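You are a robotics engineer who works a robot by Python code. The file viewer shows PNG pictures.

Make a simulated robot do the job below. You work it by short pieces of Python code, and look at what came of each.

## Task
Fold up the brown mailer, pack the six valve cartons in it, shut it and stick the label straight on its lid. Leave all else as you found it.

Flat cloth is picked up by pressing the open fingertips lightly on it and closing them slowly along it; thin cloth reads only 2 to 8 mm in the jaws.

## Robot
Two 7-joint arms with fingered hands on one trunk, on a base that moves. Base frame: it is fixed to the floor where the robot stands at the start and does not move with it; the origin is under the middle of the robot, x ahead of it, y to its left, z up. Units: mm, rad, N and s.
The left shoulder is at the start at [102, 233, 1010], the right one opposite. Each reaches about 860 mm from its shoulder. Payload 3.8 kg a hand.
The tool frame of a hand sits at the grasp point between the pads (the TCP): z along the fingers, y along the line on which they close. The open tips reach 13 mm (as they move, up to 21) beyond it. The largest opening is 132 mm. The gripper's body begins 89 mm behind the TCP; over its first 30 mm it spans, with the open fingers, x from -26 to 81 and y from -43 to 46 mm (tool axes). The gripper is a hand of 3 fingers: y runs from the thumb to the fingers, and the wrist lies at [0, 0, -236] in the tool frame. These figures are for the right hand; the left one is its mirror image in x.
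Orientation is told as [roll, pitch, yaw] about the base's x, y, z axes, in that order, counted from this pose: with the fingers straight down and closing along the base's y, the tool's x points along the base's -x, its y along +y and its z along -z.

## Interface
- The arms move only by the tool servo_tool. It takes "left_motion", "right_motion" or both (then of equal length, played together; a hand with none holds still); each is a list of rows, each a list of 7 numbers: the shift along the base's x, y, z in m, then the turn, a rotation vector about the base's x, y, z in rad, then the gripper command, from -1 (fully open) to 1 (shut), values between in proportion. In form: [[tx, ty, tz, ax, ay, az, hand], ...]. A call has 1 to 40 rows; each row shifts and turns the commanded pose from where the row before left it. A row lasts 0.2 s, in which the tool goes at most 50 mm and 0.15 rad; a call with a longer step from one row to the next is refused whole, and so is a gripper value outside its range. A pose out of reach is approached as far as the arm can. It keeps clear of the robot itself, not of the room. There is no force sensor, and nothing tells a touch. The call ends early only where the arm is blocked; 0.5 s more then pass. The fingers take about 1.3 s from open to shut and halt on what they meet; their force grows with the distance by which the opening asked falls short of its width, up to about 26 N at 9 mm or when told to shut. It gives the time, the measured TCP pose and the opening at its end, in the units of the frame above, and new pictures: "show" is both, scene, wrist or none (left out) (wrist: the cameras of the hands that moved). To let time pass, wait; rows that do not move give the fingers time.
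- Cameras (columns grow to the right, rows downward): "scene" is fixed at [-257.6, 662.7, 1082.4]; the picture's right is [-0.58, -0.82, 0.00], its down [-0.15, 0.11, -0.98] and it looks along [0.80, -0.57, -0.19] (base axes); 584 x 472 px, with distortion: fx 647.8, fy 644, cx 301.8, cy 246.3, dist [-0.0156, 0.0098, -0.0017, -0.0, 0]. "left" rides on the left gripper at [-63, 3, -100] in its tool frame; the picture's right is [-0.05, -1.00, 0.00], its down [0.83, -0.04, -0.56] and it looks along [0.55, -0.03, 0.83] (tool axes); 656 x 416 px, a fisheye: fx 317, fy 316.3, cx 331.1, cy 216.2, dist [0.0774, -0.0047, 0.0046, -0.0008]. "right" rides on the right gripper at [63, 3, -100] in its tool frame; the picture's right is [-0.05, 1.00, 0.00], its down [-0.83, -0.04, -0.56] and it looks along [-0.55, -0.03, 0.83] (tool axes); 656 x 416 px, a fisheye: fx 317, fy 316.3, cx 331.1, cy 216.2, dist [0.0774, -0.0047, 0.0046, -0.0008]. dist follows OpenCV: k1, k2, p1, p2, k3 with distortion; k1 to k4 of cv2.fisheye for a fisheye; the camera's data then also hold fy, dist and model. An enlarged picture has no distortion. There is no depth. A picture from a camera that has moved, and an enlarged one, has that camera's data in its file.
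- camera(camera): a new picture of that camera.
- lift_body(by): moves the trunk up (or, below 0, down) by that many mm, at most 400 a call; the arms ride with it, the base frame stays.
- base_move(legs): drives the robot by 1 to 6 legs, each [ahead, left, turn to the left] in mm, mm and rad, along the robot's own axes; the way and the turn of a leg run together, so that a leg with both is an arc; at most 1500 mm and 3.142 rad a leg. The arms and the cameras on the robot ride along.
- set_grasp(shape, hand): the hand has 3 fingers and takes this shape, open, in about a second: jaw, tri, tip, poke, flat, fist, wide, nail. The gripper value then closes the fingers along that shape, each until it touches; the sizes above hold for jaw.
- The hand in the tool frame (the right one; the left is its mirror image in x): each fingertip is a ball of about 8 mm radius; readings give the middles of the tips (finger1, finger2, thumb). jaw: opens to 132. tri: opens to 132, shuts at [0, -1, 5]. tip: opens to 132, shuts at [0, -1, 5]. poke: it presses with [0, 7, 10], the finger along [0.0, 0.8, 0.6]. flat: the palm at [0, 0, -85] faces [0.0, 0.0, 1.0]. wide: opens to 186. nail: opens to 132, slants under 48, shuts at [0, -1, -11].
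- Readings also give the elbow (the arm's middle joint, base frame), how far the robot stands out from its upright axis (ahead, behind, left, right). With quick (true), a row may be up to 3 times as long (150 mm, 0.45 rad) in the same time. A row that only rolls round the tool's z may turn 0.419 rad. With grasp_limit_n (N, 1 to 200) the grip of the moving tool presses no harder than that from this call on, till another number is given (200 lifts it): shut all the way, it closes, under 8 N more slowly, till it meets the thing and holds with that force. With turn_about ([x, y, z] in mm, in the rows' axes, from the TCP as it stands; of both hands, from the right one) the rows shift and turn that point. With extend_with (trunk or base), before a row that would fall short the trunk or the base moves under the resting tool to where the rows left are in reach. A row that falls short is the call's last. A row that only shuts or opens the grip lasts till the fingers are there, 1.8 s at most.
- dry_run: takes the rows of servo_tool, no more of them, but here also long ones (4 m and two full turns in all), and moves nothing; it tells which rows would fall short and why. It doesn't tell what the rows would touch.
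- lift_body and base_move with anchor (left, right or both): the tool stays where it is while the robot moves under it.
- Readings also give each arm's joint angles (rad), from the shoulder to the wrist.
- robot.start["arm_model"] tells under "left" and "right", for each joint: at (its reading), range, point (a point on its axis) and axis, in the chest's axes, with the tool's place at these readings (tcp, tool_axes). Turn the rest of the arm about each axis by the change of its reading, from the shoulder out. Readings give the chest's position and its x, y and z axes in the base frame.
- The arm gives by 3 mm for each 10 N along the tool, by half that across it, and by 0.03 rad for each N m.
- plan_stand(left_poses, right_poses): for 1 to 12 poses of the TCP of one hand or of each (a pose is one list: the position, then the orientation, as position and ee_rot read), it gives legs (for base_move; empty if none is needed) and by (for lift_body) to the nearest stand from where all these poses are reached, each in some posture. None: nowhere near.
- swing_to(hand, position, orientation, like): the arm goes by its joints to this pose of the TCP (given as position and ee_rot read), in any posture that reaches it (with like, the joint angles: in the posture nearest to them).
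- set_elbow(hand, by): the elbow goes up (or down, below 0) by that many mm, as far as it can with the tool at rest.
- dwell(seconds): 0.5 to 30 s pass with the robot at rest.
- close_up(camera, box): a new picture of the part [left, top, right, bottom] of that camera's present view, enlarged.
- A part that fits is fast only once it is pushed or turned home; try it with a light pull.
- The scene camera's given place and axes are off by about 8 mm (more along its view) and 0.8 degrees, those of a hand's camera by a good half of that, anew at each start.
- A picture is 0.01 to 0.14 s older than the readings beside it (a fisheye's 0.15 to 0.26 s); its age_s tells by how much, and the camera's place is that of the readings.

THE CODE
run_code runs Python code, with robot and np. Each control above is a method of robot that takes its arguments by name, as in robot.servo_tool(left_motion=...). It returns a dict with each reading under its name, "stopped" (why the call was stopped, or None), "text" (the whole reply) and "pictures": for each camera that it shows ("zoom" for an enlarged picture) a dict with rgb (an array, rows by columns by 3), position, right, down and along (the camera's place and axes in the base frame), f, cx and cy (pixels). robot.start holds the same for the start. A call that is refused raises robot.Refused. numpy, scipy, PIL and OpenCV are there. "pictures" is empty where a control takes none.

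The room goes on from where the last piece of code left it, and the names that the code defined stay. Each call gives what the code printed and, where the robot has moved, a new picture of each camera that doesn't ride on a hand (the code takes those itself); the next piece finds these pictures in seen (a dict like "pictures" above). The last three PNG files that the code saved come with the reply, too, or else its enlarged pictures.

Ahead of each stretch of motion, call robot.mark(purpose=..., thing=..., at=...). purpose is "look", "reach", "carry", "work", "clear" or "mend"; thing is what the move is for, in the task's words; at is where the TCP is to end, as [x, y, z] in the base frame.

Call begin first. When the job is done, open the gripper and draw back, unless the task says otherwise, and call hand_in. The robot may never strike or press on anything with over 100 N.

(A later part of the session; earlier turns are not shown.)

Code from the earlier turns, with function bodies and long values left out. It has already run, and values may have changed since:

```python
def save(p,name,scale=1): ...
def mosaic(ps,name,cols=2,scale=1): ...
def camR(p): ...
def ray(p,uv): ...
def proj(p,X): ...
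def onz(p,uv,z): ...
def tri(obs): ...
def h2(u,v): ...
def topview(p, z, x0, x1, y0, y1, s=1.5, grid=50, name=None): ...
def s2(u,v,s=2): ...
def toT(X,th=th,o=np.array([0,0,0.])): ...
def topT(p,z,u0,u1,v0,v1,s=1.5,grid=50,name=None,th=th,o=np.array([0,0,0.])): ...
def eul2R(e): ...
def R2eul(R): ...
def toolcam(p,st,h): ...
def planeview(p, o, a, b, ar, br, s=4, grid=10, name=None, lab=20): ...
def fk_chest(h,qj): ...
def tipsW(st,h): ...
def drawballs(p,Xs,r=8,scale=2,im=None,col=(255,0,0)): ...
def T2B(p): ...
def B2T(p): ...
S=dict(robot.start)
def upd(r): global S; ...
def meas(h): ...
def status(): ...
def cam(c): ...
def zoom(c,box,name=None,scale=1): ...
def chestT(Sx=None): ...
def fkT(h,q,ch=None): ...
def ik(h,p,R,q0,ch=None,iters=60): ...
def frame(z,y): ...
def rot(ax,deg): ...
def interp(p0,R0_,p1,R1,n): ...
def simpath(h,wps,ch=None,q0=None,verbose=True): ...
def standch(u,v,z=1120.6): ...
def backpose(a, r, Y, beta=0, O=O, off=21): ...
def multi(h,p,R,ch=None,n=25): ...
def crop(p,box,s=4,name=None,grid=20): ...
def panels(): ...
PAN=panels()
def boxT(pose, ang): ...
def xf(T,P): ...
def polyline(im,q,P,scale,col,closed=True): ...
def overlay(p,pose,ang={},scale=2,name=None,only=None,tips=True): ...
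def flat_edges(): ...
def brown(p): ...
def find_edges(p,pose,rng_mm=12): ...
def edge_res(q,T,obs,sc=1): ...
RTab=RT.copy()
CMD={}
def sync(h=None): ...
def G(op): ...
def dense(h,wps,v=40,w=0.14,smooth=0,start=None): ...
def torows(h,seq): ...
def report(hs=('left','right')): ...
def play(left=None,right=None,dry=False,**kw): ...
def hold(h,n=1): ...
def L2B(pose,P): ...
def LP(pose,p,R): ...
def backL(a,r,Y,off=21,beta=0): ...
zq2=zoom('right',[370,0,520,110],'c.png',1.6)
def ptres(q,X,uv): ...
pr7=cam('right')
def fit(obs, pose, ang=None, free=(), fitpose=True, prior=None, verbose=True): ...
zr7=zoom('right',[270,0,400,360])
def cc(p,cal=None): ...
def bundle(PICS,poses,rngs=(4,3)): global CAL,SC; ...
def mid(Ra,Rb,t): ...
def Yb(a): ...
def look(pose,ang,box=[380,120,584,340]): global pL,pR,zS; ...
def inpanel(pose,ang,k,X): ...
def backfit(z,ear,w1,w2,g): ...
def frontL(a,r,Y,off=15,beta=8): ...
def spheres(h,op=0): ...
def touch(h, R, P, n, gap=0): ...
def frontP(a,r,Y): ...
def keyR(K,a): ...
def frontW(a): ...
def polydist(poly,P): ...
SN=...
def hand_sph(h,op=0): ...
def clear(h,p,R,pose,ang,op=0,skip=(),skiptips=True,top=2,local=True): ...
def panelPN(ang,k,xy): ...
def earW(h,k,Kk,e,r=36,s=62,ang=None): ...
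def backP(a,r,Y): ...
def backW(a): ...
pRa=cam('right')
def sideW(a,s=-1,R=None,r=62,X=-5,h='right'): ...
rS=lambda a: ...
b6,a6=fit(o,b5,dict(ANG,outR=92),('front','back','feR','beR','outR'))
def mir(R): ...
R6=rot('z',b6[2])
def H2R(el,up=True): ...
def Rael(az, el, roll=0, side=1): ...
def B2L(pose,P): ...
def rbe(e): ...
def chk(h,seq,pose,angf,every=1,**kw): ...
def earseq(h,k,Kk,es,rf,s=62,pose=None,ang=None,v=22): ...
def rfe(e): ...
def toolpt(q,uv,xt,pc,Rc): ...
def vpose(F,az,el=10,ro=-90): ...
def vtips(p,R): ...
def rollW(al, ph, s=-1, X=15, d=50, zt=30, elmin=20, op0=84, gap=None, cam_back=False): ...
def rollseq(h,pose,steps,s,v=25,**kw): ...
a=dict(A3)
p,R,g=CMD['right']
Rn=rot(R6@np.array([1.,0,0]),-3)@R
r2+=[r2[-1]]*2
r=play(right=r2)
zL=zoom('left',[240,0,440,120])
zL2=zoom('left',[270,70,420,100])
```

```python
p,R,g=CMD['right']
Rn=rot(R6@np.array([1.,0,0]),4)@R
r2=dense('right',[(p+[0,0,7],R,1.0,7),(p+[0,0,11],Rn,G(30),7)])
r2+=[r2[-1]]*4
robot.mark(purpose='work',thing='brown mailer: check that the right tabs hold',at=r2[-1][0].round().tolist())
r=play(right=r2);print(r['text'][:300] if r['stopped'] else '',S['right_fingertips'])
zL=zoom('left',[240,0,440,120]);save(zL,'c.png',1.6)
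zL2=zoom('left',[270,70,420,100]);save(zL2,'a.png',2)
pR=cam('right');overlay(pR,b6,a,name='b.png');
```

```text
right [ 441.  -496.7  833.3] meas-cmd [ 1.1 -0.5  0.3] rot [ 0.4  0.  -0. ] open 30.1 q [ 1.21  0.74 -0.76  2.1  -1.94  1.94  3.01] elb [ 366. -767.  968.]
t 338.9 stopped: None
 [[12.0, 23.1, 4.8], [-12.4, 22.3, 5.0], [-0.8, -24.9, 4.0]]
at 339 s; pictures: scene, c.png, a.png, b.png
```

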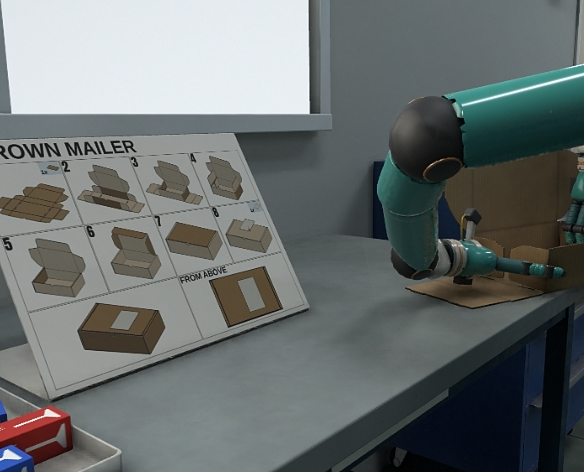

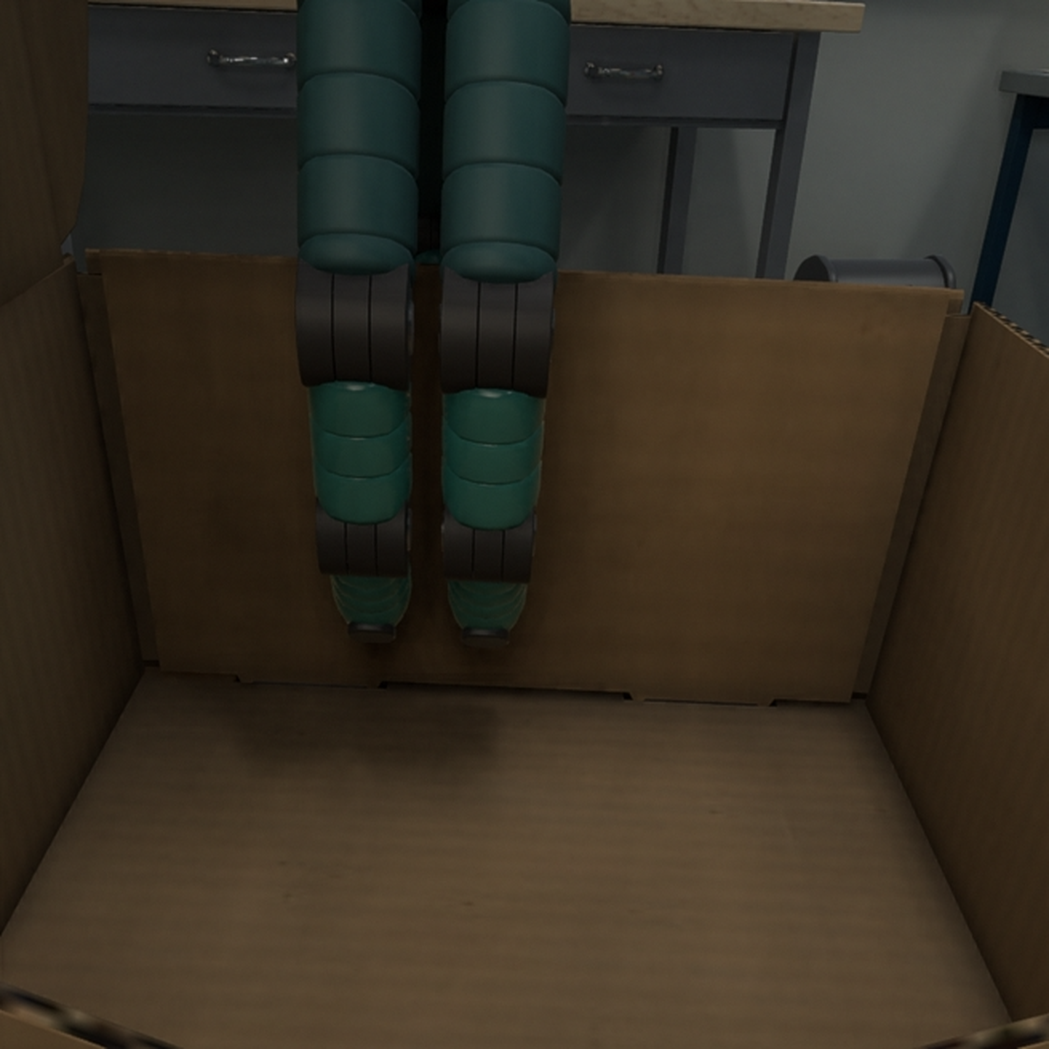

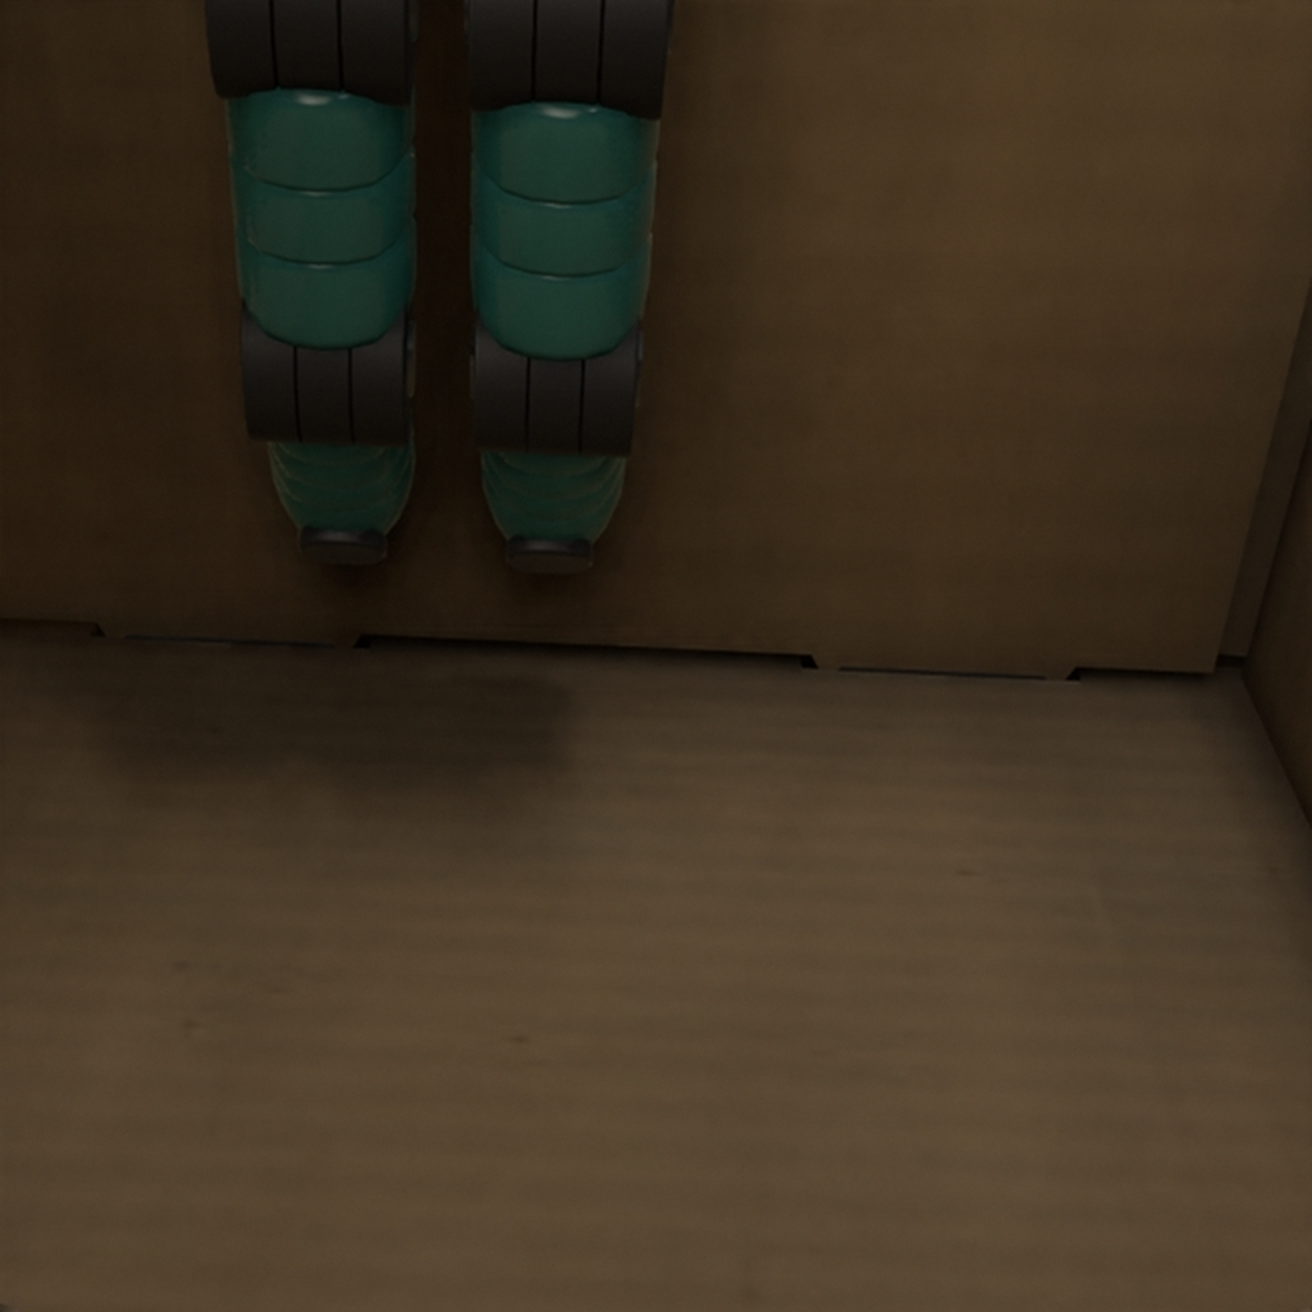

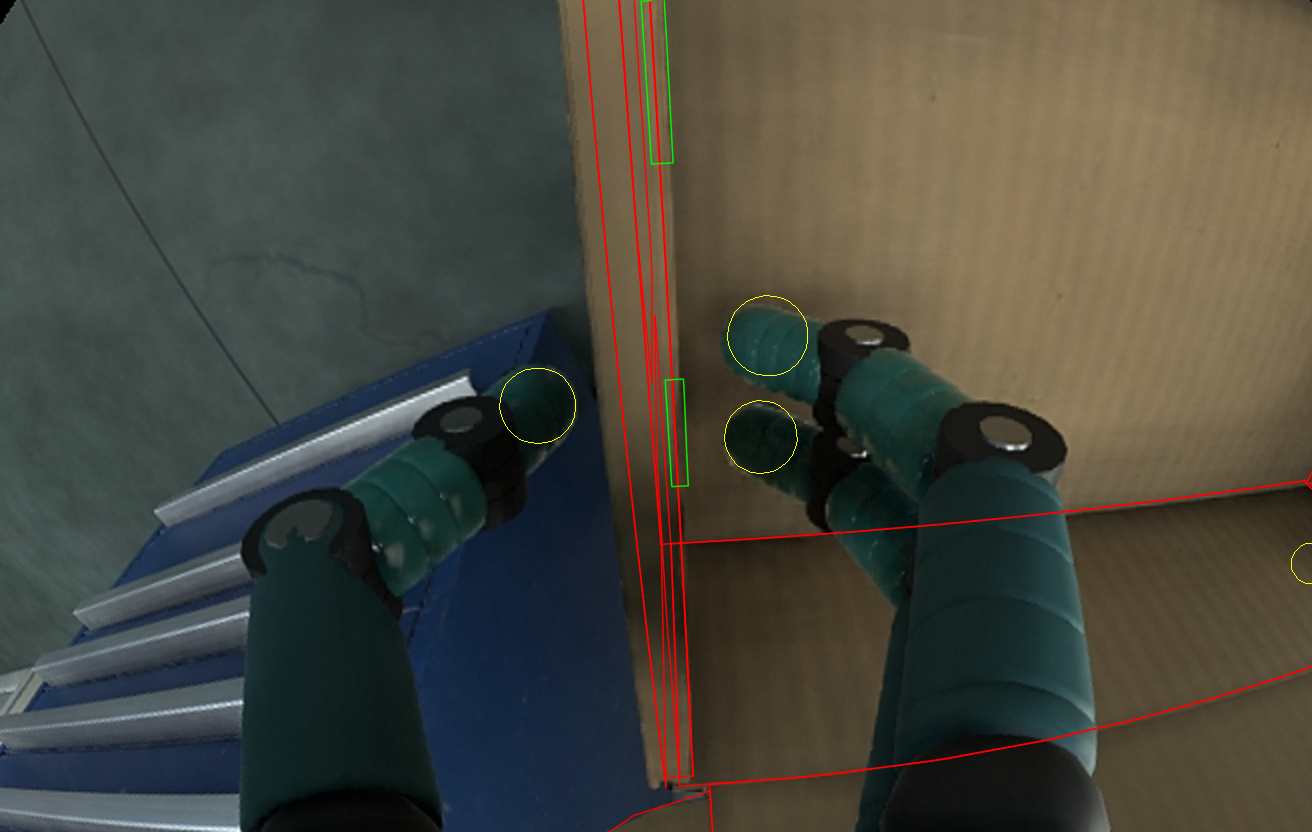

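```python
def T2Bxy(u,v): return (RTab@np.array([u,v,0.]))[:2]
b7=np.r_[T2Bxy(304,-440),15.2,803.3];print(b7)
_sph=spheres
if len(SN)==18:
    SN.append('blk')
    def spheres(h,op=0):
        s=_sph(h);return np.r_[s,[[-30 if h=='right' else 30,0,-135,17]]]
def mind(h,p,R,ang,op,keys):
    s,names=hand_sph(h,op);Cw=s[:,:3]@R.T+p;Ts=boxT([0,0,0,0],ang)
    return min((polydist(PAN[k][3],(Cw-Ts[k][:3,3])@Ts[k][:3,:3])-s[:,3]).min() for k in keys)
A4=dict(front=88,back=86.5,feR=90,beR=90,outR=90,topR=90,inR=90,feL=94,beL=91)
def liftL(al,az,el,ro,op,X,r=125,gap=0):
    R=Rael(az,el,ro);a=dict(A4);a['outL']=al
    P,n=panelPN(a,'inL',(X,131+r))
    th=np.array([0,-(op/2+8.5),3.5]);p=P+n*60-R@th
    for _ in range(40):
        d=mind('left',p,R,a,op,('outL','inL'))-gap
        if abs(d)<0.1: break
        p=p-n*d*0.7
    return p,R,op
KL=[(0,38,0,135,30,-64),(10,37,1,136,30,-64),(20,34,3,140,30,-62),(30,29,6,146,30,-57),(40,22,10,155,32,-48),(50,15,14,164,40,-38),(60,8,17,172,50,-28),(75,2,20,180,68,-17),(90,0,20,180,82,-15)]
def flipR(R): return R@np.diag([-1.,-1,1])
wl=[]
for k in KL:
    p,R,op=liftL(*k);a=dict(A4);a['outL']=k[0];wl.append(LP(b7,p,R))
    print(k[0],p.round(),clear('left',p,R,b7,a,op=op,skiptips=False,top=4))
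RWL=dict(d=46,zt=29.5,op0=82,X=-15)
for st in [(90,0),(90,40),(90,80),(90,120),(90,160),(90,180)]:
    p,R,op,el=rollW(*st,s=1,**RWL);R=flipR(R);a=dict(A4);a.update(outL=st[0],topL=st[1]/2,inL=st[1]/2);wl.append(LP(b7,p,R))
    print(st,p.round(),clear('left',p,R,b7,a,op=op,skiptips=('inL','outL','feL','beL'),top=4))
p,R,op=liftL(*KL[0],gap=14)
pre=[LP(b6,(2,160,60),Rael(2,15,-89)),LP(b7,(-10,235,80),Rael(12,20,-30)),LP(b7,(-70,290,70),Rael(25,15,45)),LP(b7,(-125,310,0),Rael(35,5,110)),LP(b7,p+[-35,30,0],R),LP(b7,p,R)]
q=simpath('left',pre+wl)
```

```text
[ 408.728 -344.902   15.2    803.3  ]
0 [-79. 249. -42.] [(0, 'inL', 'dipT+'), (18, 'table', 'tipT'), (40, 'topL', 'tipT'), (45, 'outL', 'tipT')]
10 [-79. 251. -14.] [(0, 'inL', 'dipT+'), (19, 'table', 'tipT'), (36, 'outL', 'tip2'), (36, 'topL', 'tip2')]
20 [-77. 249.  10.] [(0, 'inL', 'dipT+'), (30, 'topL', 'tip2'), (31, 'outL', 'tip2'), (31, 'table', 'tipT')]
30 [-71. 244.  33.] [(0, 'inL', 'dipT+'), (24, 'table', 'cam'), (27, 'topL', 'tip2'), (28, 'outL', 'tip2')]
40 [-60. 237.  50.] [(0, 'inL', 'tipT'), (25, 'table', 'cam'), (29, 'topL', 'tip2'), (31, 'outL', 'tip2')]
50 [-48. 228.  63.] [(0, 'inL', 'tipT'), (27, 'table', 'dip1'), (34, 'topL', 'tipT'), (38, 'outL', 'tip2')]
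60 [-34. 216.  72.] [(0, 'inL', 'tipT'), (30, 'table', 'dip1'), (34, 'topL', 'tipT'), (40, 'outL', 'tipT')]
75 [-18. 192.  79.] [(0, 'inL', 'tipT'), (33, 'table', 'dip1'), (35, 'topL', 'tipT'), (40, 'outL', 'tipT')]
90 [-15. 163.  80.] [(0, 'inL', 'tipT'), (28, 'table', 'tip1'), (34, 'outL', 'tip1'), (35, 'topL', 'tipT')]
(90, 0) [-15. 163.  82.] [(18, 'inL', 'dipT'), (30, 'table', 'tip1'), (37, 'topL', 'tipT'), (49, 'base', 'tip1')]
(90, 40) [-15. 130.  78.] [(21, 'inL', 'dipT'), (24, 'outL', 'dip1'), (25, 'base', 'tip1'), (26, 'table', 'tip1')]
(90, 80) [-15. 117.  66.] [(18, 'inL', 'dipT'), (21, 'outL', 'dip2'), (25, 'base', 'tip1'), (26, 'table', 'tip1')]
(90, 120) [-15. 114.  50.] [(15, 'inL', 'dipT'), (17, 'outL', 'dip2'), (23, 'beL', 'dip1'), (23, 'wL', 'cam')]
(90, 160) [-15. 121.  37.] [(13, 'inL', 'dipT'), (13, 'outL', 'dip1'), (19, 'beL', 'dip1'), (20, 'feL', 'dip2')]
(90, 180) [-15. 128.  34.] [(11, 'outL', 'dip1'), (12, 'inL', 'dipT'), (13, 'feL', 'dipT'), (17, 'beL', 'dip1')]
[ 440. -208.  863.] q [ 1.22  1.53 -1.48  1.84  0.05  0.89  2.46] err 0 elb [ 245.  141. 1114.] wr [443.  20. 925.]
[ 337. -121.  883.] q [ 0.79  2.06 -1.51  2.32  0.66  0.76  0.74] err 0 elb [ 124.  150. 1232.] wr [236.  77. 964.]
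[265. -83. 873.] q [ 0.42  2.04 -1.62  2.33  0.89  1.11 -1.03] err 0 elb [ 126.  152. 1227.] wr [118.  91. 934.]
[207. -79. 803.] q [-0.02  1.61 -1.38  2.06  0.9   1.36 -2.4 ] err 0 elb [  83.  174. 1099.] wr [ 26.  72. 824.]
[ 225. -106.  746.] q [-0.13  1.31 -1.12  1.87  0.83  1.25 -2.76] err 0 elb [  33.  155. 1020.] wr [ 36.  36. 746.]
[ 267. -126.  746.] q [-0.19  1.24 -0.9   1.91  0.79  1.06 -2.69] err 0 elb [  17.  148. 1007.] wr [ 78.  16. 746.]
[ 267. -126.  761.] q [-0.33  1.21 -0.71  1.97  0.71  0.98 -2.62] err 0 elb [ -10.  144. 1017.] wr [ 78.  16. 761.]
[ 266. -124.  789.] q [-0.49  1.22 -0.51  2.07  0.63  0.89 -2.56] err 0 elb [ -32.  143. 1042.] wr [ 80.  21. 793.]
[ 269. -125.  814.] q [-0.63  1.22 -0.31  2.15  0.52  0.79 -2.48] err 0 elb [ -49.  142. 1066.] wr [ 91.  30. 826.]
[ 276. -128.  836.] q [-0.73  1.23 -0.1   2.23  0.36  0.69 -2.37] err 0 elb [ -55.  143. 1087.] wr [112.  40. 861.]
[ 288. -132.  854.] q [-0.77  1.27  0.08  2.27  0.15  0.62 -2.22] err 0 elb [ -45.  148. 1103.] wr [148.  53. 895.]
[ 303. -138.  866.] q [-0.75  1.33  0.21  2.28 -0.07  0.6  -2.07] err 0 elb [ -25.  156. 1111.] wr [187.  60. 923.]
[ 319. -146.  875.] q [-0.65  1.39  0.26  2.27 -0.25  0.63 -1.95] err 0 elb [   2.  164. 1109.] wr [230.  62. 944.]
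[ 341. -164.  882.] q [-0.46  1.47  0.21  2.26 -0.38  0.63 -1.88] err 0 elb [  43.  171. 1105.] wr [276.  48. 963.]
[ 352. -192.  883.] q [-0.27  1.5   0.04  2.28 -0.43  0.57 -1.8 ] err 0 elb [  71.  173. 1094.] wr [293.  22. 964.]
[ 351. -191.  885.] q [-0.28  1.48  0.07  2.29 -0.47  0.58 -1.75] err 0 elb [  66.  172. 1090.] wr [293.  23. 966.]
[ 360. -223.  881.] q [-0.06  1.52 -0.15  2.34 -0.55  0.45 -1.65] err 0 elb [  98.  173. 1085.] wr [302. -11. 967.]
[ 364. -236.  870.] q [ 0.64  1.75 -0.72  2.49 -1.42  0.36 -0.56] err 13 elb [ 170.  163. 1152.] wr [ 321.  -61. 1024.]
[ 364. -239.  853.] q [ 0.86  1.48 -0.68  2.49 -1.78  1.   -0.03] err 38 elb [ 222.  149. 1085.] wr [ 350. -120. 1056.]
[ 362. -232.  840.] q [ 1.28  1.27 -1.01  2.49 -1.8   1.41  0.21] err 9 elb [ 307.  100. 1080.] wr [ 358. -194. 1073.]
[ 361. -225.  837.] q [ 1.47  1.17 -1.2   2.46 -1.75  1.54  0.31] err 0 elb [ 346.   68. 1094.] wr [ 362. -230. 1073.]
at 339 s; pictures: none, as the robot has not moved
```

```python
pS=cam('scene');q=cc(pS)
zT=zoom('scene',[0,370,150,472],name='a.png',scale=2)
for nm,uv,z in (('tray rim corner',(120,452),835),('tray rim corner',(120,452),845),('tray rim far-left',(0,388),840),('board BL',(52,399),801),('board BR',(309,308),801),('table edge',(255,472),800.3),('table edge2',(560,297),800.3)):
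    X=onz(q,np.array(uv,float),z);print(nm,X.round(),(X@RTab).round())
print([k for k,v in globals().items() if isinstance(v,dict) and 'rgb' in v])
print(robot.start.keys()); print(robot.start['pictures'].keys())
print(robot.start['text'][:1500])
```

```text
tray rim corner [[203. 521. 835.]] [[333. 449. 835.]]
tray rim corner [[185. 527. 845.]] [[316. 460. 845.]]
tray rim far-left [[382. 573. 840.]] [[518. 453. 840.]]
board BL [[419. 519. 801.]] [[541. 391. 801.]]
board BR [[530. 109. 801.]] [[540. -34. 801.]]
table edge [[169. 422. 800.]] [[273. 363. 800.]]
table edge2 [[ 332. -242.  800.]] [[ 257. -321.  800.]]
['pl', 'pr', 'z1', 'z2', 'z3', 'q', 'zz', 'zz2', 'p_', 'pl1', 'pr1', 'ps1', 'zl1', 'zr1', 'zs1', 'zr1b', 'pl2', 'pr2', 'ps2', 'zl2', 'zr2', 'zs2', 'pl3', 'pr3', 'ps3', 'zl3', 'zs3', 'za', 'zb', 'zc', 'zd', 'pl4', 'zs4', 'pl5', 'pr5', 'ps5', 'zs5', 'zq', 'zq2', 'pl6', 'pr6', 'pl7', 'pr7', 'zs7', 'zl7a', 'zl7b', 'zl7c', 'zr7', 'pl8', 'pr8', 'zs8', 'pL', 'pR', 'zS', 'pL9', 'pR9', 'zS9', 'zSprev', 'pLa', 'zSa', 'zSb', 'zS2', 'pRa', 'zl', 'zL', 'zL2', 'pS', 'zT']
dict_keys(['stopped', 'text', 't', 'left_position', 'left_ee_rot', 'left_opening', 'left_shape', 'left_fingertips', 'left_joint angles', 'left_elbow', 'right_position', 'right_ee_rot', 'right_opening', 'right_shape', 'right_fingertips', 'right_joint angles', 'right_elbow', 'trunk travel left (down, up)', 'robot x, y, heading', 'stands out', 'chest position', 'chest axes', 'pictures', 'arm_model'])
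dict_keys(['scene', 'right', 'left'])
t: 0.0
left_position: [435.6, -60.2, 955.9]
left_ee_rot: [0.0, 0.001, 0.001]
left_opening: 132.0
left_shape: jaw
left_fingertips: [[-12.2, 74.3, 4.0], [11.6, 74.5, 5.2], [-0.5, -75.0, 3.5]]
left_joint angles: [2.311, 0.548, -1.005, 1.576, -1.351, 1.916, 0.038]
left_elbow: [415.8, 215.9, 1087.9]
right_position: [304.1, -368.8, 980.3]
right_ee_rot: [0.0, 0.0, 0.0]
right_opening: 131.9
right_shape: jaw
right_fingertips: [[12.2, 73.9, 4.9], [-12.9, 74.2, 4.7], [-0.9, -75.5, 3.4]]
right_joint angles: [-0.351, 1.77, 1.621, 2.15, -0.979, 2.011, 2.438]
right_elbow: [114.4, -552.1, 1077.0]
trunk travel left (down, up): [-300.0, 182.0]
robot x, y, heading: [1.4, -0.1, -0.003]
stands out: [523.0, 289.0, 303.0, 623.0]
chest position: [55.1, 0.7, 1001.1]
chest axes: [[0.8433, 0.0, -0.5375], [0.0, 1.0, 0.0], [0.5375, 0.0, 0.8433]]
at 339 s; pictures: a.png
```

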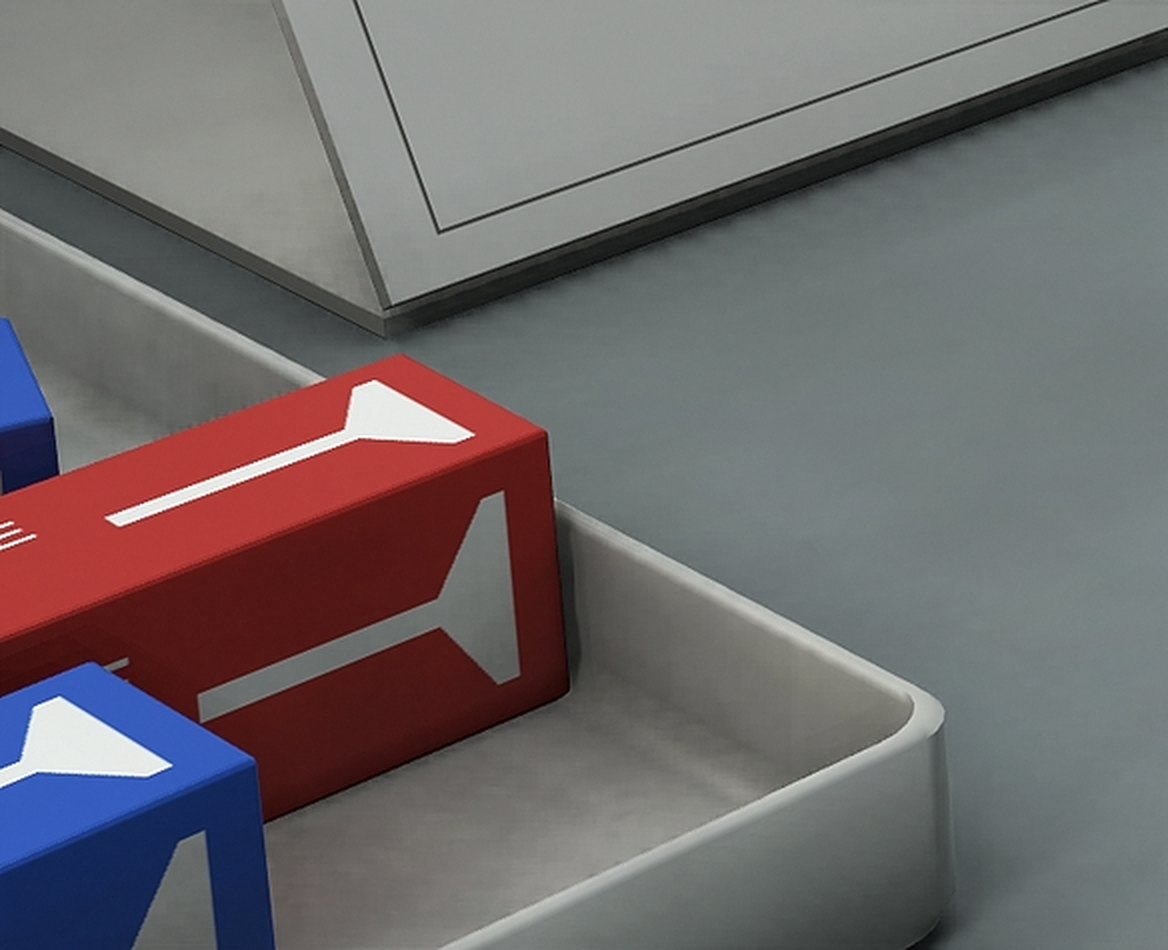

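```python
P=np.r_[T2Bxy(470,540),840]
for k,v in list(globals().items()):
    if isinstance(v,dict) and 'rgb' in v and 'position' in v:
        try:
            uv=np.ravel(proj(v,P[None]));H,W=v['rgb'].shape[:2]
            if (P-v['position'])@v['along']>0 and -30<uv[0]<W+30 and -30<uv[1]<H+30: print(k,v.get('cam'),uv.round(),round(float(np.linalg.norm(P-v['position']))),round(v['f']))
        except Exception as e: print(k,'err',e)
```

```text
pr5 right [434.  33.] 1382 317
zq2 right [246. 285.] 1383 1034
pr6 right [319.  24.] 1269 317
pr7 right [326. 105.] 1389 317
zr7 right [312. 218.] 1389 514
pr8 right [417.  61.] 1295 317
pR9 right [311. 110.] 1257 317
pRa right [145. 199.] 1208 317
at 339 s; pictures: none, as the robot has not moved
```

```python
crop(zq2,[150,210,340,350],6,'a.png',grid=50)
crop(zr7,[260,170,380,260],9,'b.png',grid=50)
print(zq2['position'].round(),zq2['right'].round(2),zq2['down'].round(2))
```

```text
[ 555. -716.  801.] [-0.99  0.12  0.06] [-0.02 -0.56  0.83]
at 339 s; pictures: a.png, b.png
```

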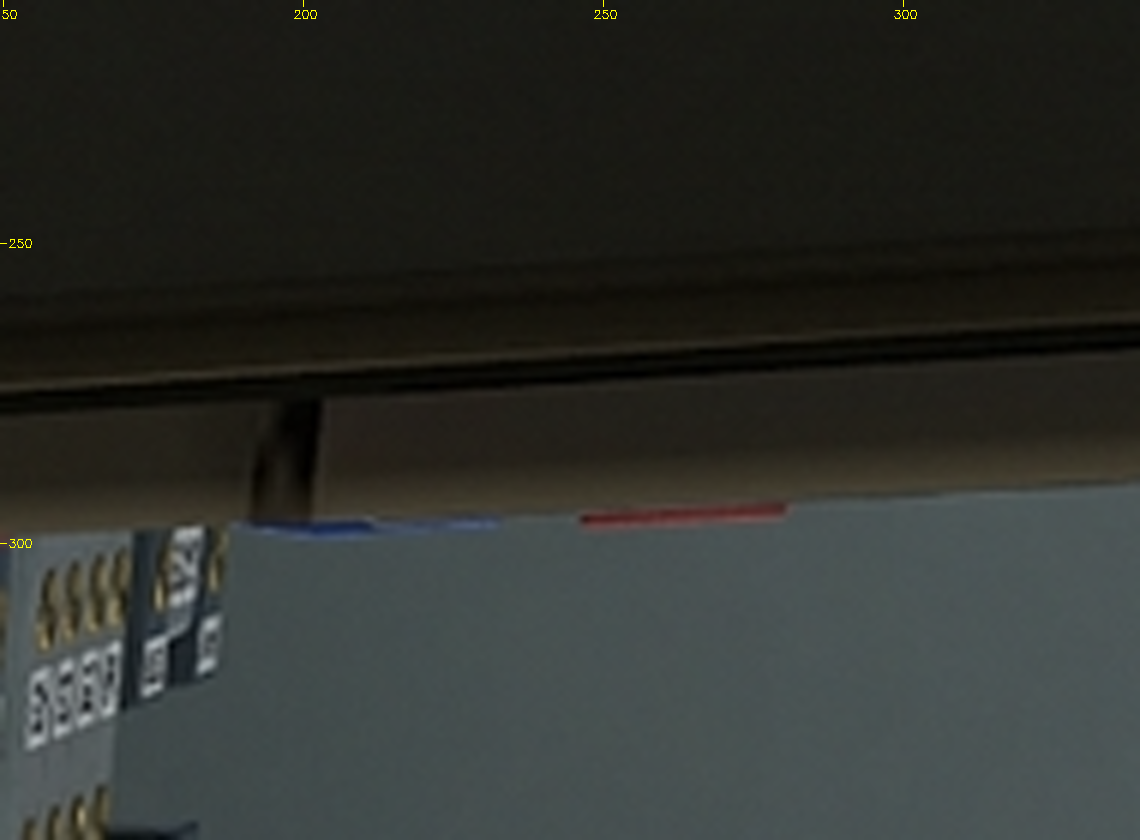

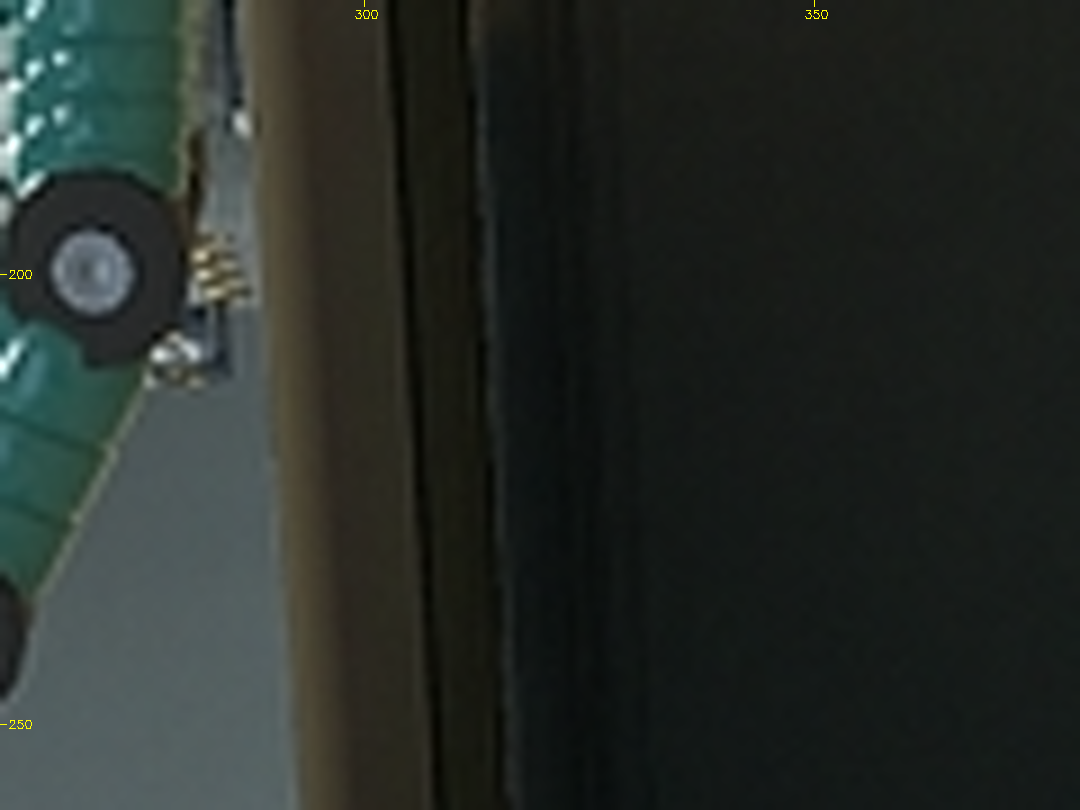

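```python
b7=np.r_[T2Bxy(304,100),15.2,803.3];print(b7)
wl=[]
for k in KL:
    p,R,op=liftL(*k);wl.append((p,R))
for st in [(90,40),(90,80),(90,120),(90,160),(90,180)]:
    p,R,op,el=rollW(*st,s=1,**RWL);wl.append((p,flipR(R)))
p,R,op=liftL(*KL[0],gap=14)
pre=[((2,160,60),Rael(2,15,-89)),((-10,215,95),Rael(10,22,-30)),((-70,270,80),Rael(22,15,45)),((-125,300,0),Rael(35,5,110)),(p+[-35,30,0],R),(p,R)]
q=simpath('left',[LP(b6,*w) for w in pre+wl])
Pc=np.array([-257.6,662.7,1082.4])
for k in ['pr5','pr6','pr7','pr8','pR9','pRa']:
    print(k,np.ravel(proj(globals()[k],Pc[None])).round())
save(pr7,'a.png',2);save(pRa,'b.png',2)
```

```text
[267.146 176.207  15.2   803.3  ]
[ 440. -208.  863.] q [ 1.22  1.53 -1.48  1.84  0.05  0.89  2.46] err 0 elb [ 245.  141. 1114.] wr [443.  20. 925.]
[ 431. -152.  898.] q [ 1.07  1.78 -1.3   1.99  0.01  0.83  1.55] err 0 elb [ 184.  158. 1168.] wr [402.  65. 987.]
[373. -95. 883.] q [ 0.69  1.94 -1.29  2.04  0.45  0.96 -0.3 ] err 0 elb [ 145.  159. 1199.] wr [297. 121. 944.]
[320. -62. 803.] q [ 0.32  1.68 -1.28  1.86  0.69  1.19 -1.87] err 0 elb [ 131.  172. 1114.] wr [194. 137. 824.]
[329. -84. 746.] q [ 0.23  1.41 -1.14  1.67  0.63  1.18 -2.3 ] err 0 elb [ 112.  162. 1029.] wr [193. 109. 746.]
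[ 363. -116.  746.] q [ 0.24  1.35 -1.03  1.71  0.6   1.04 -2.25] err 0 elb [ 113.  157. 1011.] wr [226.  77. 746.]
[ 363. -116.  761.] q [ 0.17  1.37 -0.93  1.76  0.57  1.   -2.22] err 0 elb [ 103.  160. 1020.] wr [226.  77. 761.]
[ 363. -113.  789.] q [ 0.09  1.45 -0.82  1.86  0.57  0.96 -2.2 ] err 0 elb [  98.  167. 1048.] wr [230.  82. 793.]
[ 365. -115.  814.] q [ 0.03  1.53 -0.72  1.93  0.53  0.92 -2.19] err 0 elb [  99.  172. 1074.] wr [242.  86. 826.]
[ 371. -121.  836.] q [ 0.02  1.61 -0.63  1.97  0.45  0.88 -2.16] err 0 elb [ 109.  173. 1101.] wr [266.  90. 861.]
[ 381. -128.  854.] q [ 0.07  1.66 -0.56  1.98  0.29  0.86 -2.1 ] err 0 elb [ 122.  173. 1118.] wr [304.  91. 895.]
[ 393. -138.  866.] q [ 0.18  1.67 -0.53  1.96  0.07  0.86 -2.01] err 0 elb [ 135.  171. 1119.] wr [344.  86. 923.]
[ 406. -151.  875.] q [ 0.35  1.61 -0.54  1.92 -0.16  0.92 -1.9 ] err 0 elb [ 150.  169. 1104.] wr [385.  74. 944.]
[ 422. -175.  882.] q [ 0.53  1.52 -0.57  1.9  -0.38  0.97 -1.8 ] err 0 elb [ 174.  163. 1080.] wr [424.  47. 963.]
[ 423. -204.  883.] q [ 0.6   1.46 -0.6   1.93 -0.47  0.94 -1.71] err 0 elb [ 188.  157. 1063.] wr [433.  17. 964.]
[ 422. -237.  881.] q [ 0.67  1.42 -0.64  2.   -0.57  0.85 -1.6 ] err 0 elb [ 200.  151. 1053.] wr [432. -17. 967.]
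[ 421. -250.  870.] q [ 1.01  1.49 -0.89  2.16 -1.02  0.77 -1.07] err 0 elb [ 236.  144. 1098.] wr [ 429.  -73. 1026.]
[ 421. -253.  853.] q [ 1.29  1.4  -1.06  2.25 -1.46  0.98 -0.55] err 0 elb [ 283.  120. 1106.] wr [ 426. -139. 1060.]
[ 421. -246.  840.] q [ 1.5   1.22 -1.21  2.26 -1.66  1.31 -0.24] err 0 elb [ 338.   77. 1109.] wr [ 423. -208. 1074.]
[ 422. -239.  837.] q [ 1.64  1.13 -1.35  2.24 -1.69  1.44 -0.13] err 0 elb [ 367.   46. 1122.] wr [ 421. -244. 1073.]
pr5 [552. 100.]
pr6 [278. 146.]
pr7 [285. 223.]
pr8 [537. 124.]
pR9 [219. 208.]
pRa [113. 350.]
at 339 s; pictures: a.png, b.png
```

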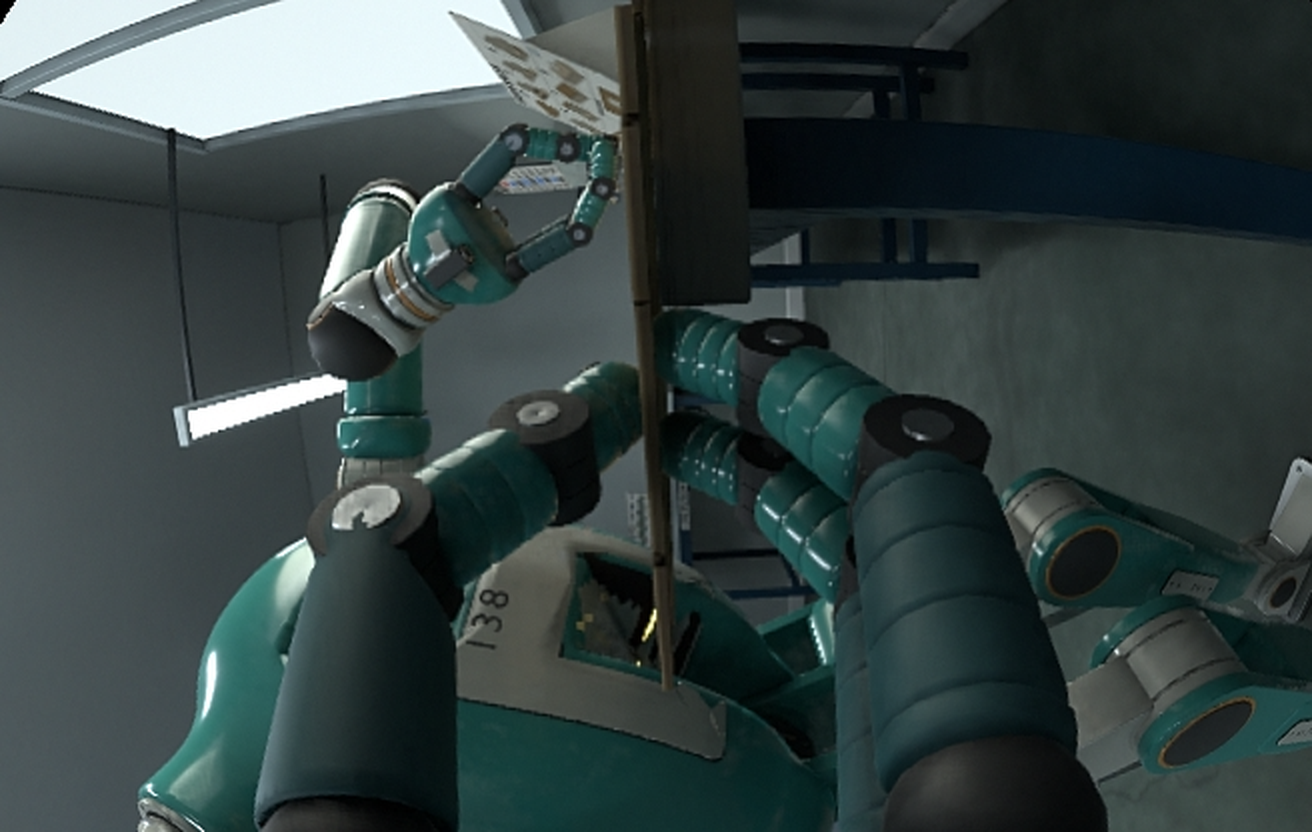

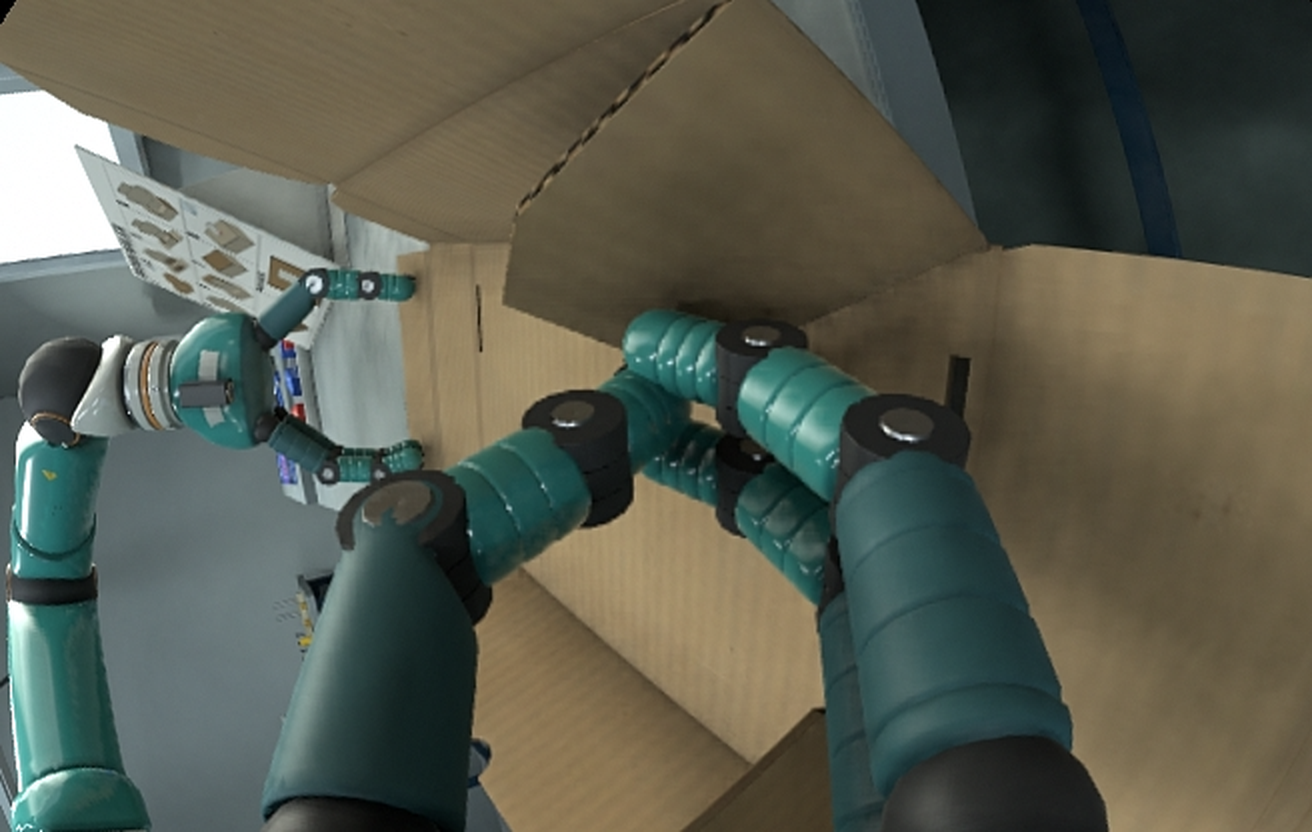

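```python
p,R,g=CMD['right']
r2=dense('right',[(p+R6@np.array([0,-1,0]),R,1.0)])
r2+=[r2[-1]]*3
Rl=R6.T@CMD['left'][1];pl_=B2L(b6,CMD['left'][0])
l1=hold('left',2)+dense('left',[(*LP(b6,pl_+[0,25,4],Rl),-1.0,25),(*LP(b6,(0,178,72),Rael(4,17,-82)),-1.0,30)],smooth=1)
robot.mark(purpose='clear',thing='brown mailer: left hand lets go while the right takes the right wall',at=l1[-1][0].round().tolist())
r=play(left=l1,right=r2)
r=upd(robot.set_grasp(shape='jaw',hand='left'));CMD['left']=(CMD['left'][0],CMD['left'][1],-1.0)
report();print(S['right_fingertips'])
look(b6,A4,box=[440,150,584,310])
```

```text
left [ 439.2 -190.2  875.4] meas-cmd [ 0.3 -0.5  0.1] rot [ 0.1  0.2 -0.1] open 184.4 q [ 1.13  1.6  -1.36  1.88 -0.    0.88  2.43] elb [ 224.  150. 1126.]
right [ 440.5 -495.5  831.2] meas-cmd [ 0.6  1.7 -1.8] rot [ 0.3 -0.  -0. ] open 10.8 q [ 1.2   0.74 -0.76  2.11 -1.94  1.94  3.01] elb [ 363. -767.  971.]
t 342.0 stopped: None
left [ 439.2 -190.3  875.4] meas-cmd [ 0.3 -0.6  0.1] rot [ 0.1  0.2 -0.1] open 132.0 q [ 1.13  1.6  -1.36  1.88 -0.    0.88  2.43] elb [ 224.  150. 1126.]
right [ 440.5 -495.5  831.1] meas-cmd [ 0.6  1.7 -1.9] rot [ 0.3 -0.  -0. ] open 10.8 q [ 1.2   0.74 -0.76  2.11 -1.94  1.94  3.01] elb [ 363. -767.  971.]
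t 342.9 stopped: None
[[12.2, 10.3, 4.5], [-11.5, 11.0, 4.0], [0.7, -10.2, 1.6]]
at 343 s; pictures: scene, a.png, b.png
```

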